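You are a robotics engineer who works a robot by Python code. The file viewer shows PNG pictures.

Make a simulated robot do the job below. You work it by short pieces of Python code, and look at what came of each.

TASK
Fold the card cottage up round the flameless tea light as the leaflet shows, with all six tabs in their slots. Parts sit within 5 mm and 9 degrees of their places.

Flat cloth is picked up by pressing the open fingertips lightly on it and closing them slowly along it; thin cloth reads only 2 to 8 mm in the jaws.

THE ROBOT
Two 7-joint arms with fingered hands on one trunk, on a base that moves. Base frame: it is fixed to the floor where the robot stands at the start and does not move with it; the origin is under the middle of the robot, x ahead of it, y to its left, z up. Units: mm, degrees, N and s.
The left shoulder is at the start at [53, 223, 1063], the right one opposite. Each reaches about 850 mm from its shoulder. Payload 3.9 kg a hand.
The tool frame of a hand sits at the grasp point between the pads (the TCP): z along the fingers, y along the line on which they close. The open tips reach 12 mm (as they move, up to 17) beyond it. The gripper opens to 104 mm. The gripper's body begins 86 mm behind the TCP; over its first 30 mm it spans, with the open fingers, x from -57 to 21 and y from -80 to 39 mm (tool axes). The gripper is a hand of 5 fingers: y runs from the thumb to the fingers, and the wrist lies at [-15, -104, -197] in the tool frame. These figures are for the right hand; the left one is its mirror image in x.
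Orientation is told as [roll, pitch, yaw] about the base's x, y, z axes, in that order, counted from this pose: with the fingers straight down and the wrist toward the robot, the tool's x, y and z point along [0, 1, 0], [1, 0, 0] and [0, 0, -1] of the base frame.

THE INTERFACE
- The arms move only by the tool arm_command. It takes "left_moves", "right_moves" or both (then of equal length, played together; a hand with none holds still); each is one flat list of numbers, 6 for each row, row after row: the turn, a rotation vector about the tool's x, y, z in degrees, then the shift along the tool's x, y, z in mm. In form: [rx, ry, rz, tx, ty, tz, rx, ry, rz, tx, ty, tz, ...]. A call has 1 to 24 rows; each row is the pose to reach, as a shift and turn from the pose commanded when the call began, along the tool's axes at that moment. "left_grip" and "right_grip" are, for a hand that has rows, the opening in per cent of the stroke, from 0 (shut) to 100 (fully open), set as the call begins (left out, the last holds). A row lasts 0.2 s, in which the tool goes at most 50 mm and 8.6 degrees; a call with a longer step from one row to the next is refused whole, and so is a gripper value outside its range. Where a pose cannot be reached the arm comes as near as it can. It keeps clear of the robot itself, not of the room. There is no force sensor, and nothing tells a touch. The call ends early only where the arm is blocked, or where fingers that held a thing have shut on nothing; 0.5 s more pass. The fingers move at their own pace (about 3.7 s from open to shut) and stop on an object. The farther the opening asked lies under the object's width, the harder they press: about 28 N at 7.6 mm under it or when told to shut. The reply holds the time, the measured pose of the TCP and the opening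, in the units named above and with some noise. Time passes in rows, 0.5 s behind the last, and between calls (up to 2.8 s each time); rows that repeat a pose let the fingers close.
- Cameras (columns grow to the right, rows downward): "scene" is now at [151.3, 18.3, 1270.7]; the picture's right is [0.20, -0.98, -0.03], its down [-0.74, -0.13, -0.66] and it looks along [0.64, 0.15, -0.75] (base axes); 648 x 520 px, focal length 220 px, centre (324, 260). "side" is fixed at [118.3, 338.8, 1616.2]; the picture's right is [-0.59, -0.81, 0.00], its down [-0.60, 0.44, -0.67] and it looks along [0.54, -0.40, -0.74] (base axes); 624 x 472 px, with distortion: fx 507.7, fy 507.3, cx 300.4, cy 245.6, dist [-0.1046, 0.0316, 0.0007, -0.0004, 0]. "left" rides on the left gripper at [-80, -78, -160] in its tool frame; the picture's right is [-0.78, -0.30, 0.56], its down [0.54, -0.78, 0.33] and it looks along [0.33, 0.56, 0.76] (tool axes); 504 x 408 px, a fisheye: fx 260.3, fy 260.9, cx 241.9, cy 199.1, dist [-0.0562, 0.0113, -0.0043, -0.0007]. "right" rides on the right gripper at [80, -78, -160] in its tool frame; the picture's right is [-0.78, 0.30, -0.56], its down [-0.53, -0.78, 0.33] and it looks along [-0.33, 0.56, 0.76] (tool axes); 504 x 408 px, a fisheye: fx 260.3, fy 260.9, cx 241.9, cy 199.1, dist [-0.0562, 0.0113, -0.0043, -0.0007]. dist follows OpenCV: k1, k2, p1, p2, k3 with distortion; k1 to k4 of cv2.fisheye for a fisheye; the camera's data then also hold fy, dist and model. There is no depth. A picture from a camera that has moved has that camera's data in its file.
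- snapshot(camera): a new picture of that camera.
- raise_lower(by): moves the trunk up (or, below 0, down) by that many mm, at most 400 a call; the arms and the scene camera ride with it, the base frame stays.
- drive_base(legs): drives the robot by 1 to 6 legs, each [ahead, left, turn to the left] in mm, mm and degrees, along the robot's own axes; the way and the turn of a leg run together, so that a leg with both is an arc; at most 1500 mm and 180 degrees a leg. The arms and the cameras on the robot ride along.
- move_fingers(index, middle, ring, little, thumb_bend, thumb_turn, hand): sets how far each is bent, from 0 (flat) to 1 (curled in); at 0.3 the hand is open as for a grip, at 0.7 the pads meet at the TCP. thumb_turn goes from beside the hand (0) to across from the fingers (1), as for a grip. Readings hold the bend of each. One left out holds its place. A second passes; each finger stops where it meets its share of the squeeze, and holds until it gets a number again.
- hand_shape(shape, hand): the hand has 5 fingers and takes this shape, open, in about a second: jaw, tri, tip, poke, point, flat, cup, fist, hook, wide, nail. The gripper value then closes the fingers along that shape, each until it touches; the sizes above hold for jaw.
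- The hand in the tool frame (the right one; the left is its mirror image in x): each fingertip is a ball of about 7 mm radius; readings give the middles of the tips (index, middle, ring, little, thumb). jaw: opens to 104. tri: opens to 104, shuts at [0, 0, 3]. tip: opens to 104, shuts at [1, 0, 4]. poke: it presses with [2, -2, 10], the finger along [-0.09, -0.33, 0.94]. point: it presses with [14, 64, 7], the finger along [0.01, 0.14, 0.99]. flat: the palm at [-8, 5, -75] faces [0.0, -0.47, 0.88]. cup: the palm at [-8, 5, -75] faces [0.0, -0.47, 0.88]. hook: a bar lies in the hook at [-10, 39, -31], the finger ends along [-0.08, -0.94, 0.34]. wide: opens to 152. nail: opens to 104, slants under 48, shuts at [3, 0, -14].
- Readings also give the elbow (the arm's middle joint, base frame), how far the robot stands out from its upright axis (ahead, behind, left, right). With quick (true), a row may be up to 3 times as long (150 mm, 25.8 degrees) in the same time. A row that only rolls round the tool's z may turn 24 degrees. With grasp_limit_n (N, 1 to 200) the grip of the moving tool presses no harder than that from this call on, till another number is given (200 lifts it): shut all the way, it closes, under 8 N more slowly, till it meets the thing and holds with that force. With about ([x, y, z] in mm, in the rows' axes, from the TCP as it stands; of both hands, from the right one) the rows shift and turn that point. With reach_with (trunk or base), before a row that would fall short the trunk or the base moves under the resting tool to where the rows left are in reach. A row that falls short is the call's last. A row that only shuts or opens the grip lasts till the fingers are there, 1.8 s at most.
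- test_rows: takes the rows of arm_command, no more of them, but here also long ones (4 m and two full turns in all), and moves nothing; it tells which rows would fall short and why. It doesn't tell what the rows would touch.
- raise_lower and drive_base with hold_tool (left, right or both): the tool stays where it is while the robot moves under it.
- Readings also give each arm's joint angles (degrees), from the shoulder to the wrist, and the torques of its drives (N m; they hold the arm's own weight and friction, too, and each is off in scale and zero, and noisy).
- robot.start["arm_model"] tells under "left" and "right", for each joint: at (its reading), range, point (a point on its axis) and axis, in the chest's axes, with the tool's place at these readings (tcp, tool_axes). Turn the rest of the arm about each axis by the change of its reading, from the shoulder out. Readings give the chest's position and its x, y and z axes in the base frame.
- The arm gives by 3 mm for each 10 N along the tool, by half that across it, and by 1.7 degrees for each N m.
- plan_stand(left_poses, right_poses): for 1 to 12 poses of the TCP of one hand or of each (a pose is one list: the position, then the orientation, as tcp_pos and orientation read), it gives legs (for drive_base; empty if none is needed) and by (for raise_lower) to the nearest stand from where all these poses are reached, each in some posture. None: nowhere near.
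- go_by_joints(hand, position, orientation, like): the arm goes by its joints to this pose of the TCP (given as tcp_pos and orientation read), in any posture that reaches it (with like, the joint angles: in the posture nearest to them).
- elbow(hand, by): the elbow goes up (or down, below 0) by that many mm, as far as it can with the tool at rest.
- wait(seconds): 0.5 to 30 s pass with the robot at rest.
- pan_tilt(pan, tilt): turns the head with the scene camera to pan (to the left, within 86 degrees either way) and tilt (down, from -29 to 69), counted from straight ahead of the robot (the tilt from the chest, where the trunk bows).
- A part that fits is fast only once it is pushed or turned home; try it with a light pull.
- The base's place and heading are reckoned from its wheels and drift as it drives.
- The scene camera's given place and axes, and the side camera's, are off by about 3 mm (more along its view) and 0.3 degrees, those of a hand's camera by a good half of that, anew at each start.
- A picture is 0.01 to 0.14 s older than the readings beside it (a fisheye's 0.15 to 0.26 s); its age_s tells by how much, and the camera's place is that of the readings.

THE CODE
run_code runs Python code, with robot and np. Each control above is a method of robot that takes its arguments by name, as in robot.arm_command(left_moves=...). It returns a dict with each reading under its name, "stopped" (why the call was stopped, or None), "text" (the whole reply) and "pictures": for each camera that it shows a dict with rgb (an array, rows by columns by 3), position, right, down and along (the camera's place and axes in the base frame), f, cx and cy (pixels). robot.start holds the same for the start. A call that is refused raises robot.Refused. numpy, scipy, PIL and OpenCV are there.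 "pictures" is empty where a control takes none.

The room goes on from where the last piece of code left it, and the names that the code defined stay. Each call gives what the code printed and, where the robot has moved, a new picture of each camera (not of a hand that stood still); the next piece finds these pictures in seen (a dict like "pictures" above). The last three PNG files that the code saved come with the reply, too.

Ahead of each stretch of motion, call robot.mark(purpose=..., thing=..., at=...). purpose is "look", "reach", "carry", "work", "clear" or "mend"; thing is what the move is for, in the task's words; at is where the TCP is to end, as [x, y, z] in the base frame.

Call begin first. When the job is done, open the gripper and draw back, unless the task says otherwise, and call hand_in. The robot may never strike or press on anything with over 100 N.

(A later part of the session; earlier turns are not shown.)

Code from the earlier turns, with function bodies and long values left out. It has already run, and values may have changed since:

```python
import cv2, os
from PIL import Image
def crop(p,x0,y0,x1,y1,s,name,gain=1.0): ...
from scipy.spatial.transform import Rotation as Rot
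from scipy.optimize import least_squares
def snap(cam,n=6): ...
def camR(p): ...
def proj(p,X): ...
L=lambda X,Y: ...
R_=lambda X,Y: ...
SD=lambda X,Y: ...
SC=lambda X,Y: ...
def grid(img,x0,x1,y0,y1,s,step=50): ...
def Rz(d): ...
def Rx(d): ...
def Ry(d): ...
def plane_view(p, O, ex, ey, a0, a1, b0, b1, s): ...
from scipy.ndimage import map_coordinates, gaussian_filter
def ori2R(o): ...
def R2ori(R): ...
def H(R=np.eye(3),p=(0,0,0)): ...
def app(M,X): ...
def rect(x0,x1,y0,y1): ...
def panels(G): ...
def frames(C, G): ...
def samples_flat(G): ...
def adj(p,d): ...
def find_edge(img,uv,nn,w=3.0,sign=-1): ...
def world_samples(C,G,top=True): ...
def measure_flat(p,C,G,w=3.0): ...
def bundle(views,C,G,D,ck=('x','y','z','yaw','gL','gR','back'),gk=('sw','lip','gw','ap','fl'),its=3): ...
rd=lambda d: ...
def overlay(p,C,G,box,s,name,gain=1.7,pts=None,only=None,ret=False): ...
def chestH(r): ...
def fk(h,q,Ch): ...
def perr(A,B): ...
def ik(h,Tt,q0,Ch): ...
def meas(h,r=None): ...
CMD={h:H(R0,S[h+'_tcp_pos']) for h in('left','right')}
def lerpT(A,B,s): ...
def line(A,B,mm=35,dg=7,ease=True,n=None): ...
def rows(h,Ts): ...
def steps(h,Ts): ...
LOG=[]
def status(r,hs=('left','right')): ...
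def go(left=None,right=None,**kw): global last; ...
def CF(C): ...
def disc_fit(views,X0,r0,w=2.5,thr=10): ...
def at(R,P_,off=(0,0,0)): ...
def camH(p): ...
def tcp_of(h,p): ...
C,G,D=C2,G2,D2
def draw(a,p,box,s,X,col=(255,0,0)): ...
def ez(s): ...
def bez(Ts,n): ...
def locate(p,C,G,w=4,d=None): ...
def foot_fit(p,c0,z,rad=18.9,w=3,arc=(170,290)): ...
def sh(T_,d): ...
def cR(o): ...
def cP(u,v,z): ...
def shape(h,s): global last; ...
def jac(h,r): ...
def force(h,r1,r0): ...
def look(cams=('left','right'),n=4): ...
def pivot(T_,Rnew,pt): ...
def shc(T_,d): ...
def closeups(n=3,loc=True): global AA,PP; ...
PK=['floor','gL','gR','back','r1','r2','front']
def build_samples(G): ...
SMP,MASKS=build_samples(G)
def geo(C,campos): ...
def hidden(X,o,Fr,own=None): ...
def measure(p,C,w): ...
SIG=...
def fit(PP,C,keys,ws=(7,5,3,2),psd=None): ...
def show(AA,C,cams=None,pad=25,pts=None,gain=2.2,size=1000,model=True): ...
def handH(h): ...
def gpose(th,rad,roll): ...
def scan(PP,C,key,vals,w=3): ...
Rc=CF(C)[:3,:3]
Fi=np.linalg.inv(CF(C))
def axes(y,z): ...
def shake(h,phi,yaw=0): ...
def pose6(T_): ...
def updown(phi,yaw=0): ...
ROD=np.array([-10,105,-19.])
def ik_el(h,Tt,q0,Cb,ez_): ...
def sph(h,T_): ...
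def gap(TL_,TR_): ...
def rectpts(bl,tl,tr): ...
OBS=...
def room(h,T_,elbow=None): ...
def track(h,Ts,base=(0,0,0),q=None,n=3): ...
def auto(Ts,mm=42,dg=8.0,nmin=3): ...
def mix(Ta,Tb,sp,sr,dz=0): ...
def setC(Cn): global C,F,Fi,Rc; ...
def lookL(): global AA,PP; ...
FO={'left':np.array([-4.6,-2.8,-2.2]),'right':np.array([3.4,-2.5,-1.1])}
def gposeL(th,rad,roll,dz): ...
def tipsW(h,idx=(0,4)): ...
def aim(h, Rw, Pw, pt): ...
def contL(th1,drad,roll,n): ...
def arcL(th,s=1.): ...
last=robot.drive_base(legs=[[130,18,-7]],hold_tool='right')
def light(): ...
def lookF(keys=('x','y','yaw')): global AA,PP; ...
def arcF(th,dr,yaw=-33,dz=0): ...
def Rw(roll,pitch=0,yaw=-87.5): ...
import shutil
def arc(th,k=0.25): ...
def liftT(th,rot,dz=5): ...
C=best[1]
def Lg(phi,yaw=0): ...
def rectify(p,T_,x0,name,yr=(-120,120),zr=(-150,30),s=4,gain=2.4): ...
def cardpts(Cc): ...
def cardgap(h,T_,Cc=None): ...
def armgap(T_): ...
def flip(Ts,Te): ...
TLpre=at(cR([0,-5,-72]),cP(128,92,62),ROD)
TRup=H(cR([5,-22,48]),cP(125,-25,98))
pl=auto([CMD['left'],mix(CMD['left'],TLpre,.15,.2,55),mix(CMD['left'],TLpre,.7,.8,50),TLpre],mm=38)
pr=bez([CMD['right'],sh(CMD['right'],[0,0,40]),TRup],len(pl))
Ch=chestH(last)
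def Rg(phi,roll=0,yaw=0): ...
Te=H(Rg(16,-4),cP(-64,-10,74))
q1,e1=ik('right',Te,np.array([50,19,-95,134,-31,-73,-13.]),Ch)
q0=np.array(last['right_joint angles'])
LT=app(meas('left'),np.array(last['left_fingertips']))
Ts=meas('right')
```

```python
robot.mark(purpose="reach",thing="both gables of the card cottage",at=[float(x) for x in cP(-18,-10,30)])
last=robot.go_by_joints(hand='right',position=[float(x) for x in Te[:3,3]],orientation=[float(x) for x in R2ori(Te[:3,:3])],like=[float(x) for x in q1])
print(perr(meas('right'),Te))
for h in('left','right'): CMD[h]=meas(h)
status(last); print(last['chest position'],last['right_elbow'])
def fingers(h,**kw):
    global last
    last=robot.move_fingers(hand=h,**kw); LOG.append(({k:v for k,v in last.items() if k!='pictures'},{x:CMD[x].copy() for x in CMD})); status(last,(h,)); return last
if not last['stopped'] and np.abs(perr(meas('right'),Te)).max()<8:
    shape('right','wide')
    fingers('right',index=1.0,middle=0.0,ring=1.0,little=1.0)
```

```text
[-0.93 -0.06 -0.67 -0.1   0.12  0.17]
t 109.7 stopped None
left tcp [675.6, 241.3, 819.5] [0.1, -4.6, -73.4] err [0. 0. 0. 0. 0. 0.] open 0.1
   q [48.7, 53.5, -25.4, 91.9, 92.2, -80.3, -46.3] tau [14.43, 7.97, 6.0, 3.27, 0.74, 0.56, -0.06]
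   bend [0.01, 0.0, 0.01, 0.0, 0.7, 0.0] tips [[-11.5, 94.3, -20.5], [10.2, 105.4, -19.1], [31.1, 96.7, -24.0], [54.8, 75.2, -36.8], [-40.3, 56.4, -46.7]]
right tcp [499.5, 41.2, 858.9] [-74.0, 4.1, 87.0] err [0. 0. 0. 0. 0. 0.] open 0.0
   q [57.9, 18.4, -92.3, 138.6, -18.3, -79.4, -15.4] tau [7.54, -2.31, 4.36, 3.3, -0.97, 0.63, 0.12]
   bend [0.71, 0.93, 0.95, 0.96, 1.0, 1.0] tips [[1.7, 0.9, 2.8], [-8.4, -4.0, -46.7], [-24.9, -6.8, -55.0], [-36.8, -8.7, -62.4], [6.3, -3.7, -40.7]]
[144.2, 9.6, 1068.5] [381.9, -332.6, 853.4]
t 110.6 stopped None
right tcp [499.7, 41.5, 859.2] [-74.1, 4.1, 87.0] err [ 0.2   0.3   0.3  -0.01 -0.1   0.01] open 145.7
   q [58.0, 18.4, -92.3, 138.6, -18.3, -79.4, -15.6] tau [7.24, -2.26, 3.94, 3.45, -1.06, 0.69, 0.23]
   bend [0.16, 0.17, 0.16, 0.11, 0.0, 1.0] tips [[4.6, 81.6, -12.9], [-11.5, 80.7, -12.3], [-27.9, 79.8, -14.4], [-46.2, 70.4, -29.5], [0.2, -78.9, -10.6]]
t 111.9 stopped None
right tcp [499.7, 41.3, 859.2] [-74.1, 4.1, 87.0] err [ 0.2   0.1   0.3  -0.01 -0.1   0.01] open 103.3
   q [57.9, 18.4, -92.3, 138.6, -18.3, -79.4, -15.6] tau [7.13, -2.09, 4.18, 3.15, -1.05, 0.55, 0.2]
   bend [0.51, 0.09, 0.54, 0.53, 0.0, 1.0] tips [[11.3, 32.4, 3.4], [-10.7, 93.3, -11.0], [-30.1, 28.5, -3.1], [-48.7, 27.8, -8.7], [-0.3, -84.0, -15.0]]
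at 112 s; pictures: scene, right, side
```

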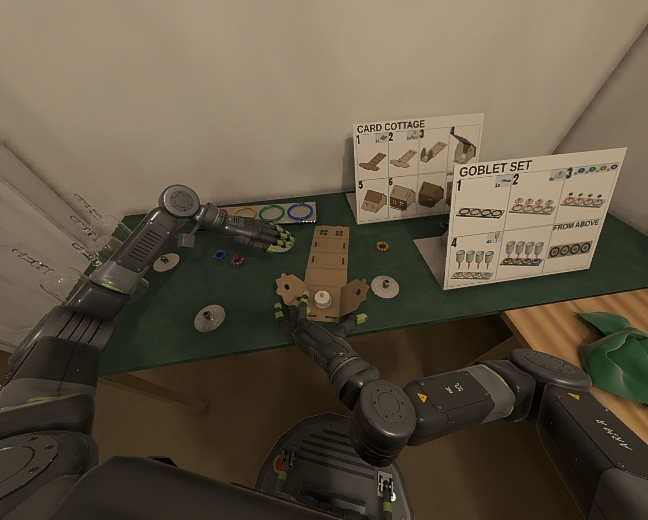

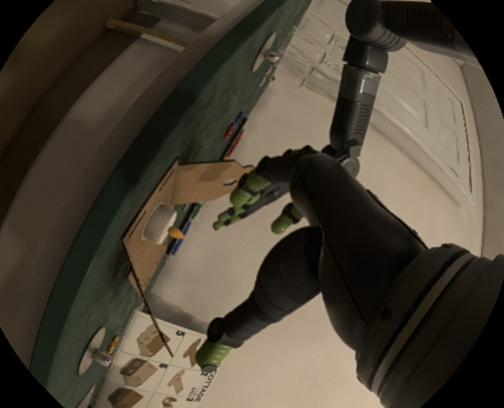

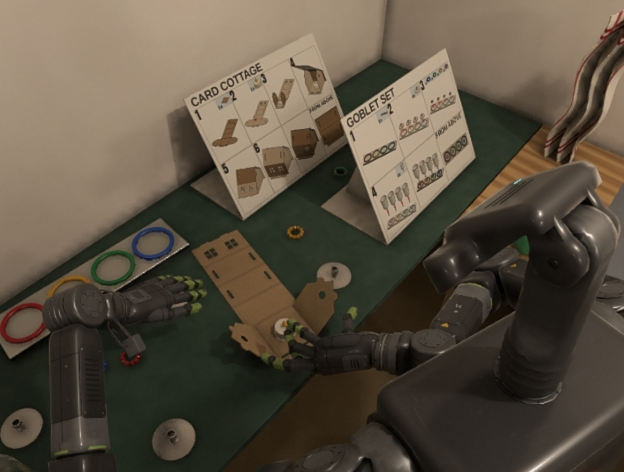

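```python
C.update(r2=0,front=0)
PP=look(('left','right','side'),4)
Cn,AA=fit(PP,C,['x','y','yaw','gL','gR']); setC(Cn)
for h in('left','right'): print(h,perr(handH(h),CMD[h]))
Th=handH('right')@H(np.eye(3),FO['right'])
pts=app(Th,np.array([[-10.2,105.4,-19.1],[-.3,-84,-15]])); print(app(Fi,pts))
overlay(AA['right'],C,G,(100,100,400,400),3.4,'a.png',2.2,pts=pts)
rectify(AA['side'],Th,-6,'b.png',gain=2)
ps=snap('scene',6); rectify(ps,meas('right'),-6,'c.png')
```

```text
{'x': (565.0, 0.3), 'y': (49.8, 0.2), 'yaw': (-1.9, 0.1), 'gL': (50.6, 0.1), 'gR': (49.2, 0.4)} {'left': 218, 'right': 99, 'side': 266} rms 0.27
left [ 2.43 -4.45  1.45 -0.29 -0.26 -0.09]
right [-4.53 -2.56  7.65  0.06 -0.2  -0.34]
[[-84.51  90.51  85.76]
 [-88.21 -99.14  88.46]]
b.png camera in tool [-630.1   225.53 -584.54]
c.png camera in tool [-331.78  -71.96 -319.79]
at 112 s; pictures: a.png, b.png, c.png
```

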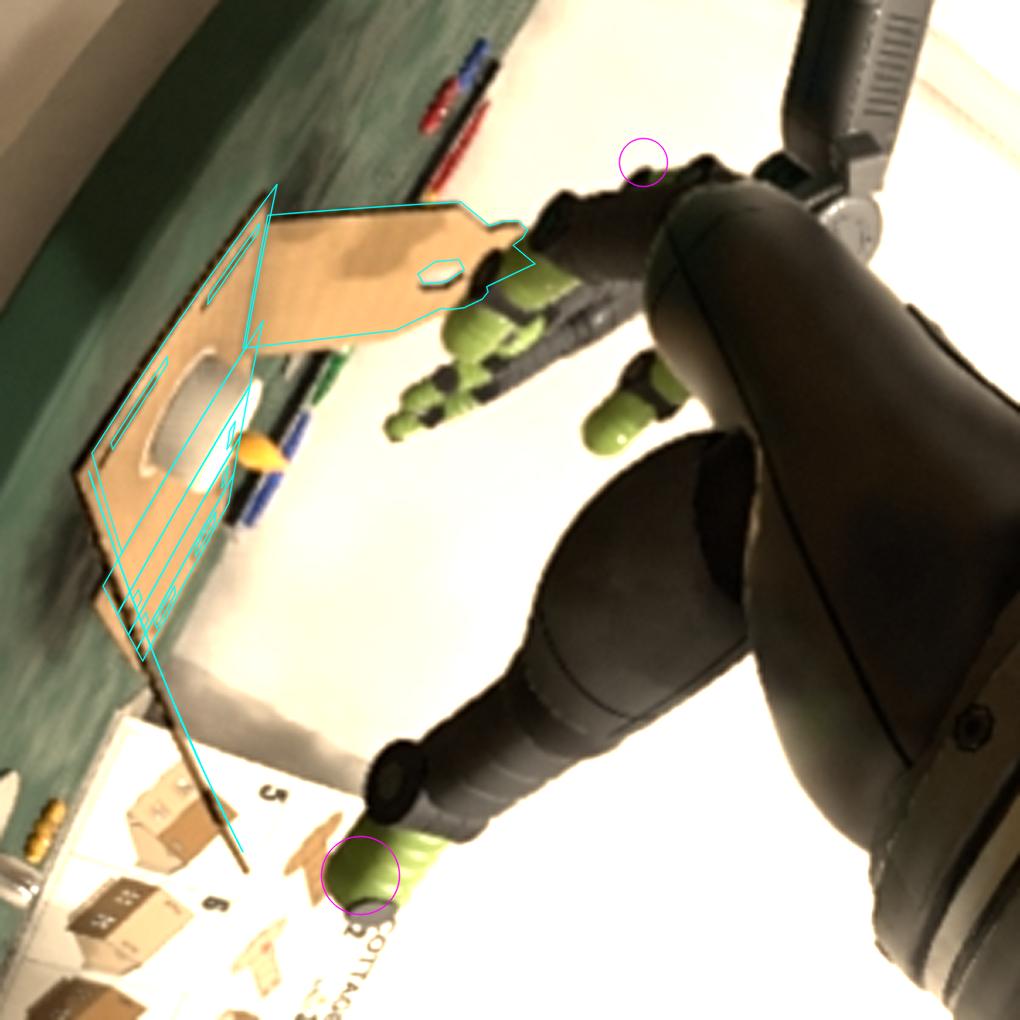

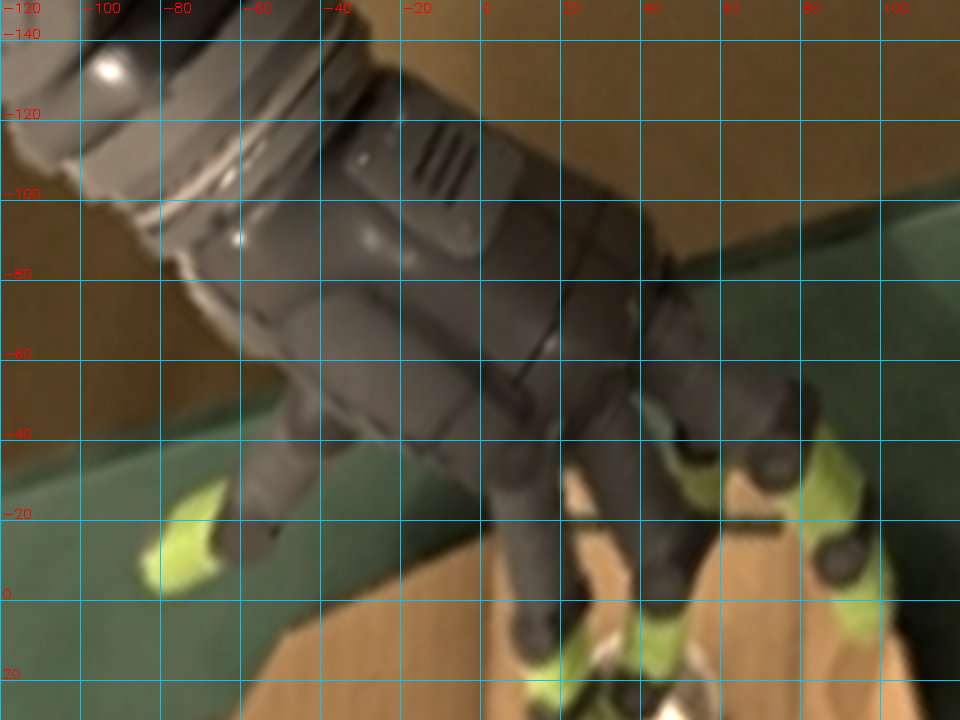

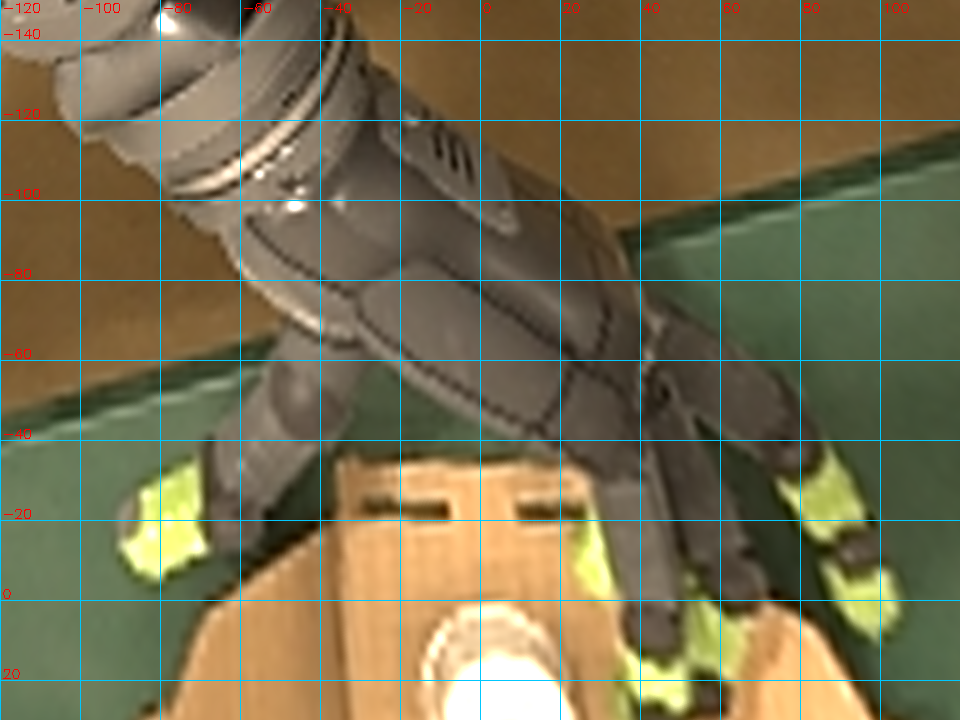

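```python
print(D,SIG)
C.update(x=564.73,y=49.52,yaw=-1.6,gL=50.1,gR=50.0); setC(C)
def handfix(c,pairs):
    X=np.array([p[0] for p in pairs]); U=np.array([p[1] for p in pairs])
    s=least_squares(lambda d:np.r_[(proj(adj(PP[c],d),X)-U).ravel(),(d-D[c])/SIG[c]*.5],D[c]); print(s.x,s.fun.round(1)); return s.x
Fr=frames(C,G); px=lambda a,b:np.array([a,b])/3.4+100-.35
D0=dict(D)
D['right']=handfix('right',[(cP(-56.5,44.2,1.2),px(268,192)),(cP(-56.5,-44.2,1.2),px(80,467)),(app(Fr['gR'],[101.6,0,0]),px(247,872)),(app(Fr['gL'],[65.3,0,1.2]),px(441,276)),(app(Fr['gL'],[59,42.5,1.2]),px(459,205))])
Cn,AA=fit(PP,C,['x','y','yaw','gL','gR']); setC(Cn)
for h in('left','right'): print(h,perr(handH(h),CMD[h]))
Th=handH('right')@H(np.eye(3),FO['right'])
pts=app(Th,np.array(last['right_fingertips'])); print(app(Fi,pts))
overlay(AA['right'],C,G,(100,100,400,400),3.4,'a.png',2.2,pts=pts)
```

```text
{'side': array([ 0.94,  2.08,  4.44, -0.15,  0.04, -0.03]), 'scene': array([ 0.54, -0.55, -3.76,  0.01, -0.05,  0.1 ]), 'left': array([-2.  ,  0.  ,  0.8 ,  0.  , -0.15,  0.03]), 'right': array([ 2.7 , -0.1 , -3.6 ,  0.07,  0.08,  0.06])} {'left': [1.5, 1.5, 1.5, 0.15, 0.15, 0.15], 'right': [1.5, 1.5, 1.5, 0.15, 0.15, 0.15], 'side': [0.15, 0.15, 0.15, 0.005, 0.005, 0.005], 'scene': [1.5, 1.5, 1.5, 0.15, 0.15, 0.15]}
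[ 4.96  1.55 -1.14  0.07 -0.02 -0.03] [ 0.7 -0.5 -0.2  0.7 -0.1 -0.8 -0.3  0.2  0.2  0.3  0.8  0.6  0.8 -0.  -0.3 -0.3]
{'x': (565.1, 0.3), 'y': (49.8, 0.2), 'yaw': (-1.9, 0.1), 'gL': (50.6, 0.1), 'gR': (49.2, 0.4)} {'left': 218, 'right': 102, 'side': 266} rms 0.27
left [ 2.47 -4.4   1.52 -0.28 -0.27 -0.09]
right [-3.68 -1.97  7.52  0.12 -0.08 -0.31]
[[-69.94  16.05  64.05]
 [-76.17  78.72  84.87]
 [-64.86  14.91 105.81]
 [-65.12  15.57 125.24]
 [-87.35 -98.55  88.29]]
at 112 s; pictures: a.png
```

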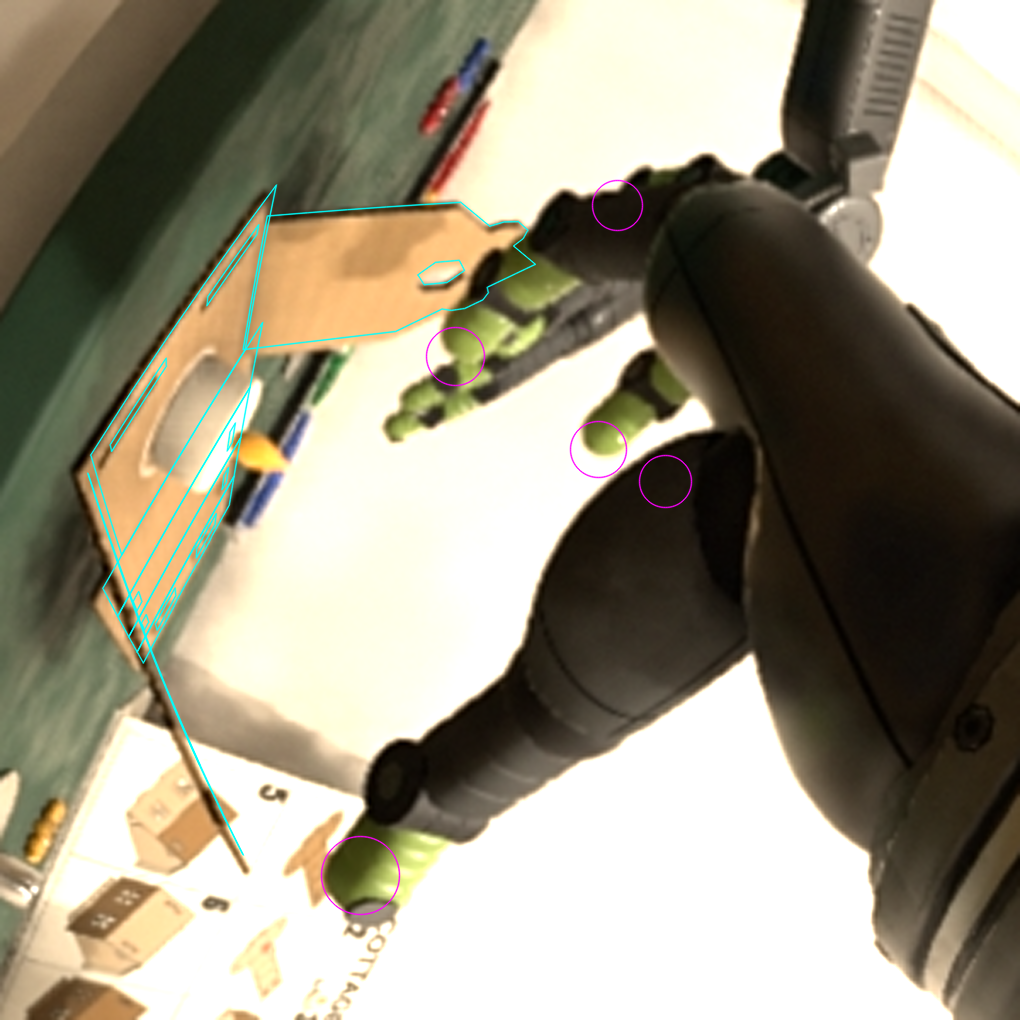

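```python
print(SMP.shape,PK,SMP[:3])
C.update(x=564.73,y=49.52,yaw=-1.6,gL=50.1,gR=50.0); setC(C)
def dbg(p,C,box,s,name,w=3,gain=2.2):
    a=overlay(p,C,G,box,s,name,gain,ret=True); m,nn,ok=measure(p,C,w)
    for u in (m[ok]-box[:2]+.5)*s-.5: cv2.circle(a,(int(u[0]),int(u[1])),2,(255,0,0),-1)
    Image.fromarray(a).save(name)
dbg(adj(PP['right'],D['right']),C,(100,140,320,370),4.5,'a.png',7)
dbg(adj(PP['left'],D['left']),C,(160,0,410,170),4.5,'b.png',7)
```

```text
(302, 5) ['floor', 'gL', 'gR', 'back', 'r1', 'r2', 'front'] [[  0.   -56.55  41.2   -1.    -0.  ]
 [  0.   -56.55  37.62  -1.    -0.  ]
 [  0.   -56.55  34.03  -1.    -0.  ]]
at 112 s; pictures: a.png, b.png
```

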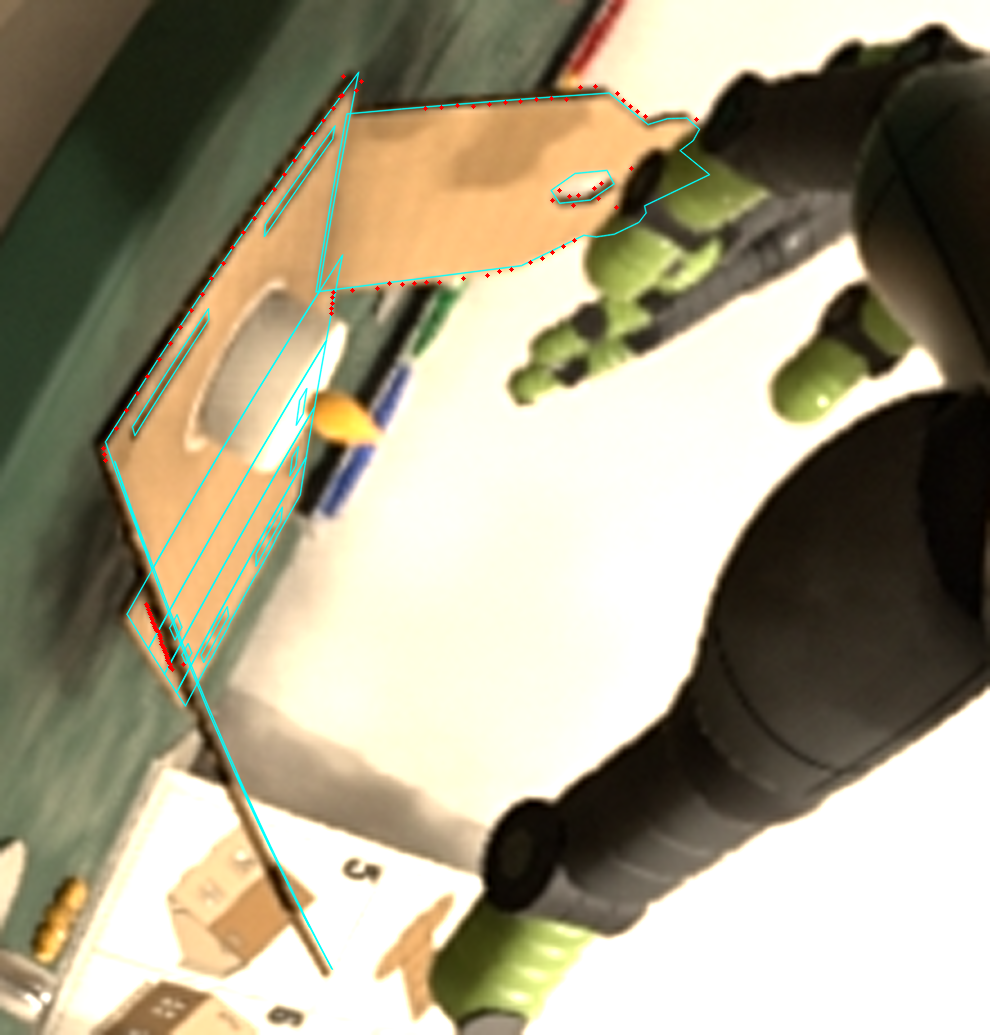

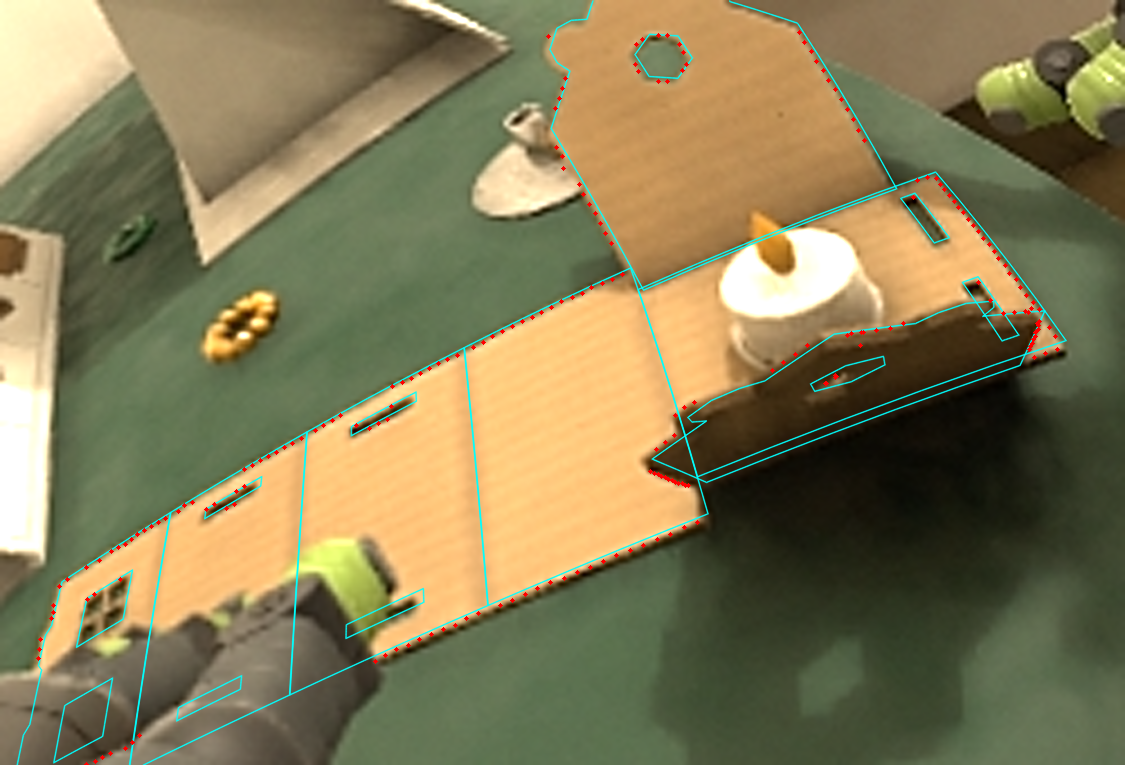

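```python
def measure(p,C,w,graz=.3):
    o=np.array(p['position']); X,N,Z,Fr=geo(C,o); Tn=np.cross(Z,N)
    uv=proj(p,X); tt=proj(p,X+Tn)-uv; tt/=np.linalg.norm(tt,axis=1)[:,None]+1e-9; nn=np.c_[tt[:,1],-tt[:,0]]
    nn*=np.sign(((proj(p,X+N)-uv)*nn).sum(1))[:,None]
    V=(o-X); V/=np.linalg.norm(V,axis=1)[:,None]
    Hh,Ww=p['rgb'].shape[:2]; vz=(V*Z).sum(1)
    vis=~hidden(X,o,Fr,SMP[:,0])&(np.abs(vz)>graz)&(uv[:,0]>5)&(uv[:,1]>5)&(uv[:,0]<Ww-5)&(uv[:,1]<Hh-5)&((X-o)@camR(p)[2]>0)
    img=gaussian_filter(p['rgb'][...,0].astype(float),.6)
    s=np.arange(-w,w+.01,.1 if w<3 else .25); Q=uv[:,None,:]+s[None,:,None]*nn[:,None,:]; n_=nn[:,None,:]
    f=lambda im,Q,od=3:map_coordinates(im,[Q[...,1],Q[...,0]],order=od,mode='nearest')
    gs=f(img,Q+.5*n_)-f(img,Q-.5*n_); g=np.abs(gs)
    ci=[f(p['rgb'][...,c].astype(float),Q-2*n_,1) for c in range(3)]
    brown=(ci[0]>1.17*ci[1])&(ci[0]>1.6*ci[2])&(ci[0]>22)
    i=(g*brown).argmax(1); ar=np.arange(len(i)); i1=np.clip(i,1,len(s)-2)
    ok=vis&brown[ar,i]&(i==i1)&(g[ar,i]>3.5)&(g[ar,i]>=g[ar,i1-1])&(g[ar,i]>=g[ar,i1+1])
    far=((proj(p,X-Z*np.sign(vz)[:,None]*G['t'])-uv)*nn).sum(1)      # the dark cut edge shows: its outer rim is the far face's
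    so=s[i]-np.where((far>0)&(gs[ar,i]>0),far,0)
    return uv+so[:,None]*nn,nn,ok
Cn,AA=fit(PP,C,['x','y','yaw','gL','gR'],ws=(4,3,2)); setC(Cn)
for h in('left','right'): print(h,perr(handH(h),CMD[h]))
THB=np.array([0,-39.5,3.]); MID0=np.array([-10.2,105.4,-19.1]); LM=np.array([10.2,105.4,-19.1])
def gpt(side,u,d,th,off=8.7):
    a=np.radians(th); return cP(u,side*(44.2+d*np.cos(a)+off*np.sin(a)),d*np.sin(a)-off*np.cos(a))
OFF={h:CMD[h][:3,3]-app(handH(h),FO[h]) for h in CMD}; print(OFF)
def aim2(h,R_,P_,pt): return sh(at(R_,P_,pt),OFF[h])
def real(h,T_): return sh(T_,-OFF[h])
Rpre=aim2('right',Rg(14,-5,6),gpt(-1,-22,46,50,13),THB); Lpre=aim2('left',cR([0,-8,-88]),gpt(1,18,46,50,14),LM)
Rend=aim2('right',Rg(14,-5.6,0),gpt(-1,-22,40,90),THB); Lend=aim2('left',cR([0,-8,-88]),gpt(1,18,40,90,9.7),LM)
track('right',[Rpre,Rend]); track('left',[Lpre,Lend]); print(gap(Lpre,Rpre),gap(Lend,Rend))
for T_ in(Rpre,Rend): print(app(Fi,app(real('right',T_),np.array([THB,MID0,[-11,67,2],[11,30,-21],[24,20,-70],[85,-88,-173]]))).round())
for T_ in(CMD['left'],Lpre,Lend): print(app(Fi,app(real('left',T_),np.array(last['left_fingertips']))).round())
def ground(p,uv,z):
    d=np.array([(uv[0]-p['cx'])/p['f'],(uv[1]-p['cy'])/p['f'],1])@camR(p); o=np.array(p['position']); return o+d*(z-o[2])/d[2]
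for uv in[(503,315),(590,458),(430,325),(300,345)]: print(ground(ps,uv,784).round(),ground(ps,uv,740).round())
```

```text
{'x': (564.6, 0.3), 'y': (49.2, 0.2), 'yaw': (-1.7, 0.1), 'gL': (49.5, 0.2), 'gR': (50.2, 0.3)} {'left': 172, 'right': 40, 'side': 266} rms 0.17
left [ 2.68 -3.95  2.72 -0.12 -0.13 -0.16]
right [ 0.77  3.65  6.07  0.02 -0.07 -0.05]
{'left': array([ 2.58,  2.4 , -4.66]), 'right': array([ 1.37, -1.06, -3.28])}
right [ 53.  33. -90. 131. -22. -52. -15.] 0.0 elbow [ 331. -404.  860.] wrist [ 353. -103.  877.] room (123, 12)
right [ 49.  22. -86. 129. -22. -64. -21.] 0.0 elbow [ 341. -347.  827.] wrist [348. -51. 891.] room (146, 12)
left [ 32.  64. -25. 103. 106. -73. -63.] 0.0 elbow [322. 504. 932.] wrist [591. 368. 954.] room (66, 11)
left [ 37.  62. -29. 107. 104. -72. -57.] 0.0 elbow [336. 497. 930.] wrist [590. 338. 968.] room (84, 11)
(173, 8, 14) (109, 8, 14)
[[ -22.  -84.   27.]
 [ -52.   60.   29.]
 [ -28.   23.   28.]
 [ -53.  -17.   16.]
 [-103.  -31.   16.]
 [-209. -150.   -9.]]
[[ -22.  -53.   40.]
 [ -37.   93.   41.]
 [ -17.   54.   40.]
 [ -46.   17.   28.]
 [ -97.    8.   28.]
 [-215.  -99.    4.]]
[[121. 103.  67.]
 [145.  98.  66.]
 [162. 113.  70.]
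 [177. 142.  81.]
 [ 81. 130.  90.]]
[[ -4.  96.  26.]
 [ 18.  84.  26.]
 [ 39.  95.  30.]
 [ 61. 118.  40.]
 [-34. 135.  47.]]
[[ -4.  65.  40.]
 [ 18.  54.  40.]
 [ 39.  64.  44.]
 [ 61.  88.  53.]
 [-34. 104.  61.]]
[ 552. -376.  784.] [ 577. -411.  740.]
[ 304. -401.  784.] [ 306. -438.  740.]
[ 517. -202.  784.] [ 538. -221.  740.]
[452.  90. 784.] [468.  97. 740.]
at 112 s; pictures: none, as the robot has not moved
```

```python
crop(ps,480,290,648,520,4,'a.png',1.6); crop(PP['side'],450,90,624,260,5,'b.png',1.6)
```

```text
at 112 s; pictures: a.png, b.png
```

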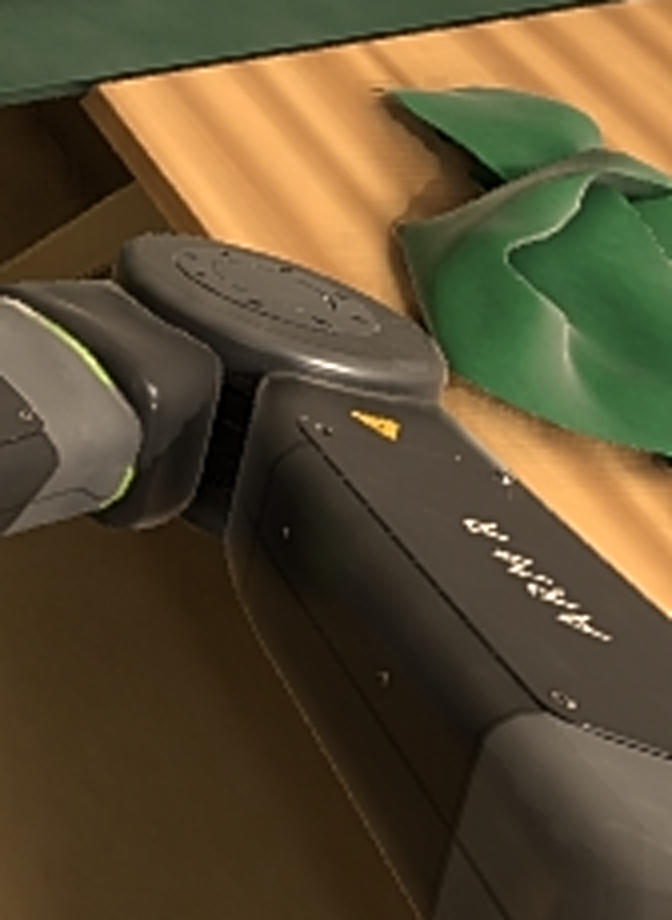

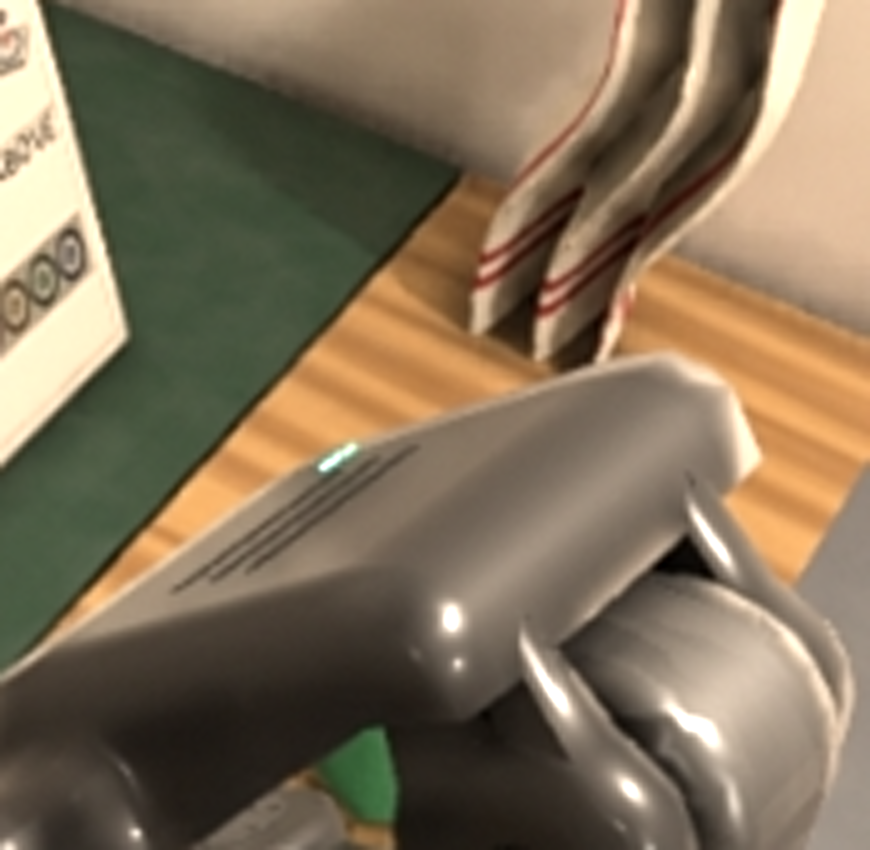

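```python
def swivel(h,q,Ch_):
    p=fk(h,q,Ch_)[1]; S,E,W=p[1],p[3],p[5]; n=(W-S)/np.linalg.norm(W-S); e=(E-S)-n*((E-S)@n); d=np.array([0,0,-1.]); d=d-n*(d@n)
    return np.degrees(np.arctan2(np.cross(d,e)@n,d@e))*(1 if h=='left' else -1)
def Jn(h,q,Ch_):
    T0=fk(h,q,Ch_)[0]; return np.array([perrx(fk(h,q+np.eye(7)[i]*.05,Ch_)[0],T0)/.05 for i in range(7)]).T
def perrx(A,B): return np.r_[A[:3,3]-B[:3,3],np.degrees(Rot.from_matrix(A[:3,:3]@B[:3,:3].T).as_rotvec())]
def pinv_track(h,q,Ts,Ch_,n=6):
    q=np.array(q,float); T0=fk(h,q,Ch_)[0]; out=[]
    for T_ in Ts:
        for s in np.arange(1,n+1)/n:
            for it in range(2): q=q+np.linalg.pinv(Jn(h,q,Ch_))@perrx(lerpT(T0,T_,s),fk(h,q,Ch_)[0])
        T0=T_; out.append(q.copy())
    return out
for h in('right','left'):
    for (a,ca),(b,cb) in zip(LOG[:-1],LOG[1:]):
        qa,qb=np.array(a[h+'_joint angles']),np.array(b[h+'_joint angles'])
        if 12<np.abs(qa-qb).max()<100 and np.abs(np.array(a['chest position'])-b['chest position']).max()<30:
            Ch_=chestH(b); qp=pinv_track(h,qa,[fk(h,qb,Ch_)[0]],Ch_,10)[-1]
            print(h,a['time'],b['time'],'swivel',round(swivel(h,qa,Ch_)),round(swivel(h,qb,Ch_)),'pinv',round(swivel(h,qp,Ch_)),qb.round(),'elbow z',a[h+'_elbow'][2],b[h+'_elbow'][2],b['chest position'][2])
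Ch=chestH(last)
Rpre=aim2('right',Rg(14,-5,10),gpt(-1,-22,46,50,13),THB); Rend=aim2('right',Rg(14,-5.6,2.5),gpt(-1,-22,40,90),THB)
print(swivel('right',np.array(last['right_joint angles']),Ch))
for q in pinv_track('right',last['right_joint angles'],[Rpre,Rend],Ch): print(q.round(),fk('right',q,Ch)[1][3].round(),swivel('right',q,Ch))
print(ground(ps,(580,345),790),ground(ps,(600,385),790),ground(ps,(647,404),790),ground(ps,(505,312),784),ground(ps,(533,349),784))
```

```text
right 12.0 16.1 swivel 76 87 pinv 78 [  91.   31.  -90.  106. -134.   84.  -95.] elbow z 1086.9 1027.4 1068.0
right 26.9 28.8 swivel 90 92 pinv 92 [ 100.    1.  -92.   79. -127.   98. -102.] elbow z 1061.3 1069.5 1069.0
right 30.8 35.4 swivel 92 86 pinv 91 [  86.   17.  -89.   64. -118.   30. -157.] elbow z 1072.1 993.6 1069.1
right 102.7 105.6 swivel 80 85 pinv 86 [  91.   27.  -86.   97. -115.   34. -154.] elbow z 960.0 1020.8 1067.5
left 2.9 4.1 swivel 59 56 pinv 56 [ 60.  43. -39.  93.  58. -74.   6.] elbow z 920.2 917.0 1068.2
left 6.5 9.6 swivel 57 51 pinv 51 [ 63.  23. -51.  99.  39. -82.  29.] elbow z 913.1 892.4 1067.7
left 12.0 16.1 swivel 51 55 pinv 56 [ 33.  43. -40. 125.  23. -37.  27.] elbow z 888.9 845.7 1068.0
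left 30.8 35.4 swivel 53 56 pinv 52 [ 60.  39. -44. 103.  40. -83.  36.] elbow z 829.7 906.9 1069.1
left 48.1 50.4 swivel 57 57 pinv 56 [ 63.  36. -49. 104.  34. -88.  37.] elbow z 892.4 912.3 1069.1
left 63.8 66.9 swivel 54 50 pinv 50 [ 68.  20. -50. 101.  31. -99.  49.] elbow z 889.3 915.1 1068.9
left 68.4 70.5 swivel 50 45 pinv 46 [ 83.  15. -42.  57.  54. -78.  -6.] elbow z 915.1 991.7 1068.7
left 93.6 97.4 swivel 46 42 pinv 43 [ 77.  13. -40.  42.  72. -73. -74.] elbow z 932.4 957.1 1068.7
left 101.1 102.7 swivel 42 46 pinv 44 [ 72.  19. -43.  59.  70. -66. -69.] elbow z 957.6 932.9 1068.1
left 102.7 105.6 swivel 46 56 pinv 57 [ 48.  53. -24.  92.  92. -81. -46.] elbow z 932.9 917.0 1067.5
58.77414333930048
[ 59.  36. -95. 132. -23. -48. -10.] [ 344. -418.  887.] 72.00815934073019
[ 58.  24. -94. 129. -21. -64. -12.] [ 370. -361.  863.] 64.0023872507395
[ 488.06 -497.88  790.  ] [ 412.7 -484.9  790. ] [ 386.78 -544.12  790.  ] [ 560.43 -384.12  784.  ] [ 475.69 -403.02  784.  ]
at 112 s; pictures: none, as the robot has not moved
```

```python
def densecard(Cc,step=3):
    Fr=frames(Cc,G); out=[];lab=[]
    for k in PK:
        jj,ii=np.nonzero(MASKS[k][::4*step,::4*step]); q=np.c_[ii*step-70,jj*step-70].astype(float)
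        o=panels(G)[k][0]; e=np.array(o+o[:1],float); e=np.concatenate([np.linspace(e[i],e[i+1],max(2,int(np.linalg.norm(e[i+1]-e[i])/2))) for i in range(len(o))]); q=np.vstack([q,e])
        out.append(app(Fr[k],np.c_[q,np.zeros(len(q))])); lab+=[k]*len(q)
    return np.concatenate(out),np.array(lab)
from scipy.spatial import cKDTree
def chain(ps,rs,name):
    o=[]
    for i in range(len(ps)-1):
        for s in np.linspace(0,1,6): o.append((np.array(ps[i])*(1-s)+np.array(ps[i+1])*s,rs[i]*(1-s)+rs[i+1]*s,name+str(i)))
    return o
BODY=chain([(5,22,-75),(-8,-45,-115),(-15,-70,-155)],[15,24,38],'palmI')+chain([(-15,24,-75),(-15,-45,-115)],[15,24],'palmM')+chain([(-40,15,-78),(-25,-45,-115)],[15,24],'palmL')+chain([(-15,-70,-155),(-15,-104,-197)],[40,58],'wrist')+chain([(30,-82,-172),(70,-85,-172),(85,-88,-173)],[12,14,26],'cam')
mir=lambda M:[(p*np.array([-1,1,1]),r_,n) for p,r_,n in M]
FLAT=mir(BODY+chain([(11.5,94.3,-20.5),(9,62,-48),(5,25,-75)],[7.5,9.5,11],'idx')+chain([(-10.2,105.4,-19.1),(-11,68,-47),(-12,28,-74)],[7.5,9.5,11],'mid')+chain([(-31,96.7,-24),(-29,62,-50),(-28,25,-76)],[7.5,9.5,11],'ring')+chain([(-54.8,75.2,-36.8),(-48,48,-58),(-43,18,-79)],[7,9,10],'lit')+chain([(40.3,56.4,-46.7),(37,20,-66),(15,-30,-92)],[8,10,15],'thumb'))
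def GATH(mid): return BODY+chain(mid,[7.5,8.5,9.5,11],'mid')+chain([(0,-39.5,3),(-1,-42,-12),(-5,-37,-42),(-10,-28,-80)],[7.5,8.5,10,15],'thumb')+chain([(8,-4,-47),(8,0,-26),(8,26,-24),(5,25,-75)],[7.5,8.5,9.5,11],'idx')+chain([(-25,-7,-55),(-26,0,-28),(-28,26,-24),(-28,25,-75)],[7.5,8.5,9.5,11],'ring')+chain([(-37,-9,-62),(-40,0,-40),(-42,20,-36),(-43,18,-79)],[7,8,9,10],'lit')
GOPEN=GATH([(-10.2,105.4,-19.1),(-10.5,91,-31),(-11,68,-47),(-12,28,-74)]); GSHUT=GATH([(-11,67,2),(-11,70,-16),(-11,64,-43),(-12,28,-74)])
def body(M,T_): return app(T_,np.array([m[0] for m in M],float)),np.array([m[1] for m in M]),[m[2] for m in M]
def cgap(M,T_,dc,skip=()):
    a,ra,nm=body(M,T_); d,j=cKDTree(dc[0]).query(a); d=d-ra-1.2+np.array([99 if n in skip else 0 for n in nm]); i=d.argmin(); return round(float(d[i]),1),nm[i],str(dc[1][j[i]])
def hgap(ML,TL_,MR,TR_):
    a,ra,na=body(ML,TL_); b,rb,nb=body(MR,TR_); d=np.linalg.norm(a[:,None]-b[None],axis=2)-ra[:,None]-rb[None]; i=np.unravel_index(d.argmin(),d.shape); return int(d.min()),na[i[0]],nb[i[1]]
def tgap(M,T_):
    a,ra,nm=body(M,T_); on=a[:,0]+ra>452+(90-a[:,1])*.2226-5; d=np.where(on,a[:,2]-ra-784.4,999); d2=cKDTree(OBS).query(a)[0]-ra; return int(d.min()),nm[d.argmin()],int(d2.min()),nm[d2.argmin()]
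dc=densecard(C)
pl=auto([CMD['left'],aim2('left',cR([0,-7,-80]),cP(95,140,45),LM),aim2('left',cR([0,-8,-88]),cP(18,135,28),LM),Lpre],mm=28)
pr=bez([CMD['right'],aim2('right',Rg(14,-5,10),cP(-68,-84,50),THB),aim2('right',Rg(14,-5,10),cP(-62,-88,25),THB),Rpre],len(pl))
for a,b in zip(pl,pr):
    a,b=real('left',a),real('right',b); print(cgap(FLAT,a,dc),tgap(FLAT,a),'|',cgap(GOPEN,b,dc),tgap(GOPEN,b),hgap(FLAT,a,GOPEN,b))
for h,p_ in(('left',pl),('right',pr)):
    for q in pinv_track(h,last[h+'_joint angles'],p_,Ch,2)[1::3]: print(q.round(),fk(h,q,Ch)[1][3].round())
```

```text
(52.6, 'thumb0', 'gL') (53, 'mid0', 50, 'lit0') | (31.5, 'thumb0', 'gR') (55, 'idx1', 156, 'thumb0') (148, 'thumb0', 'mid0')
(48.3, 'idx0', 'gL') (43, 'mid0', 61, 'lit0') | (18.4, 'thumb0', 'gR') (42, 'idx1', 145, 'thumb0') (146, 'thumb0', 'mid0')
(36.5, 'idx0', 'gL') (34, 'mid0', 82, 'lit0') | (9.5, 'thumb0', 'gR') (28, 'idx1', 135, 'thumb0') (138, 'thumb0', 'mid0')
(28.7, 'mid0', 'gL') (26, 'idx0', 79, 'thumb1') | (4.7, 'thumb0', 'gR') (18, 'idx1', 124, 'thumb0') (115, 'idx0', 'mid0')
(20.0, 'mid0', 'gL') (21, 'idx0', 71, 'thumb1') | (4.6, 'thumb0', 'gR') (12, 'idx1', 113, 'thumb0') (85, 'idx0', 'mid0')
(9.8, 'mid0', 'gL') (20, 'idx0', 73, 'thumb1') | (2.9, 'thumb1', 'gR') (11, 'idx1', 105, 'thumb0') (62, 'idx0', 'mid0')
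(5.0, 'mid0', 'gL') (19, 'idx0', 75, 'thumb1') | (0.8, 'thumb1', 'gR') (11, 'idx1', 101, 'thumb0') (53, 'idx0', 'mid0')
[ 41.  58. -22.  92. 100. -81. -58.] [354. 483. 920.]
[ 29.  62. -18. 101. 105. -78. -65.] [316. 501. 921.]
[ 58.  29. -96. 140. -22. -66. -13.] [ 356. -387.  869.]
[ 59.  36. -97. 134. -25. -51.  -9.] [ 340. -419.  884.]
at 112 s; pictures: none, as the robot has not moved
```

```python
R0_=Rg(11,-3,10); Rpre=aim2('right',R0_,gpt(-1,-23,47,50,14.5),THB)
pl=bez([CMD['left'],aim2('left',cR([0,-7,-80]),cP(95,140,45),LM),aim2('left',cR([0,-8,-88]),cP(18,135,28),LM),Lpre],10)
pr=bez([CMD['right'],aim2('right',R0_,cP(-72,-86,50),THB),aim2('right',R0_,cP(-66,-91,25),THB),Rpre],10)
fingers('right',index=1.0,middle=0.0,ring=1.0,little=1.0,thumb_bend=0.45,thumb_turn=1.0)
if last['right_bend'][0]>.75:
    r=go(left=pl+pl[-1:],right=pr)
    PP=look(('left','right','side'),4)
    Cn,AA=fit(PP,C,['x','y','yaw','gL','gR'],ws=(5,3,2)); setC(Cn)
    for h in('left','right'): print(h,perr(handH(h),CMD[h]),app(Fi,tipsW(h,(0,1,4))))
    overlay(AA['right'],C,G,(110,70,390,350),3.6,'a.png',2.2,pts=tipsW('right',(1,4)))
    show(AA,C,['left'],pts=tipsW('left',(0,1,4))); shutil.copy('a.png','b.png')
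    overlay(AA['right'],C,G,(110,70,390,350),3.6,'a.png',2.2,pts=tipsW('right',(1,4)))
```

```text
t 114.0 stopped None
right tcp [499.7, 41.4, 859.2] [-74.1, 4.0, 87.0] err [ 0.2   0.2   0.3   0.09 -0.1   0.01] open 25.1
   q [57.9, 18.4, -92.3, 138.6, -18.3, -79.4, -15.6] tau [7.12, -2.36, 4.2, 3.21, -1.02, 0.57, 0.19]
   bend [0.87, 0.0, 0.92, 0.84, 0.44, 0.99] tips [[4.7, -17.6, -29.6], [-11.0, 106.4, -19.4], [-22.7, -21.0, -48.1], [-32.6, -18.8, -34.5], [-0.2, -40.4, 3.1]]
t 116.7 stopped None
left tcp [577.6, 237.0, 777.1] [0.0, -8.0, -89.6] err [ 0.52 -0.18  3.53 -0.    0.    0.13] open 0.1
   q [29.0, 60.6, -18.8, 104.1, 103.2, -77.5, -61.4] tau [10.05, 9.71, 6.07, 2.74, 0.97, 0.42, -0.1]
   bend [0.01, 0.0, 0.01, 0.0, 0.7, 0.0] tips [[-11.9, 92.2, -20.6], [10.2, 105.4, -19.1], [31.1, 96.7, -24.0], [54.8, 75.2, -36.8], [-40.3, 56.4, -46.7]]
right tcp [533.8, 2.2, 808.3] [-79.1, 3.0, 96.1] err [ 0.78 -0.05  0.83 -0.   -0.01 -0.44] open 55.4
   q [58.2, 36.7, -96.4, 131.3, -30.7, -47.2, -5.0] tau [7.01, 0.49, 4.2, 3.83, -0.86, 0.32, 0.19]
   bend [1.0, 0.0, 1.0, 1.0, 0.44, 0.99] tips [[6.1, -6.0, -58.2], [-11.0, 106.4, -19.4], [-24.8, -9.4, -62.1], [-35.8, -9.6, -66.7], [-0.6, -40.2, 3.2]]
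{'x': (564.7, 0.2), 'y': (49.1, 0.3), 'yaw': (-1.7, 0.1), 'gL': (49.3, 0.2), 'gR': (50.3, 0.3)} {'left': 105, 'right': 45, 'side': 275} rms 0.2
left [ 1.56 -5.33  5.91 -0.07 -0.01  0.09] [[ -4.91  97.21  29.03]
 [ 17.66  84.73  29.4 ]
 [-34.7  135.27  49.84]]
right [-0.39  3.36  6.61 -0.11 -0.17 -0.47] [[-89.1  -60.88  30.7 ]
 [-63.41  56.42  34.12]
 [-23.45 -86.66  27.7 ]]
at 117 s; pictures: scene, right, left, side, b.png, a.png
```

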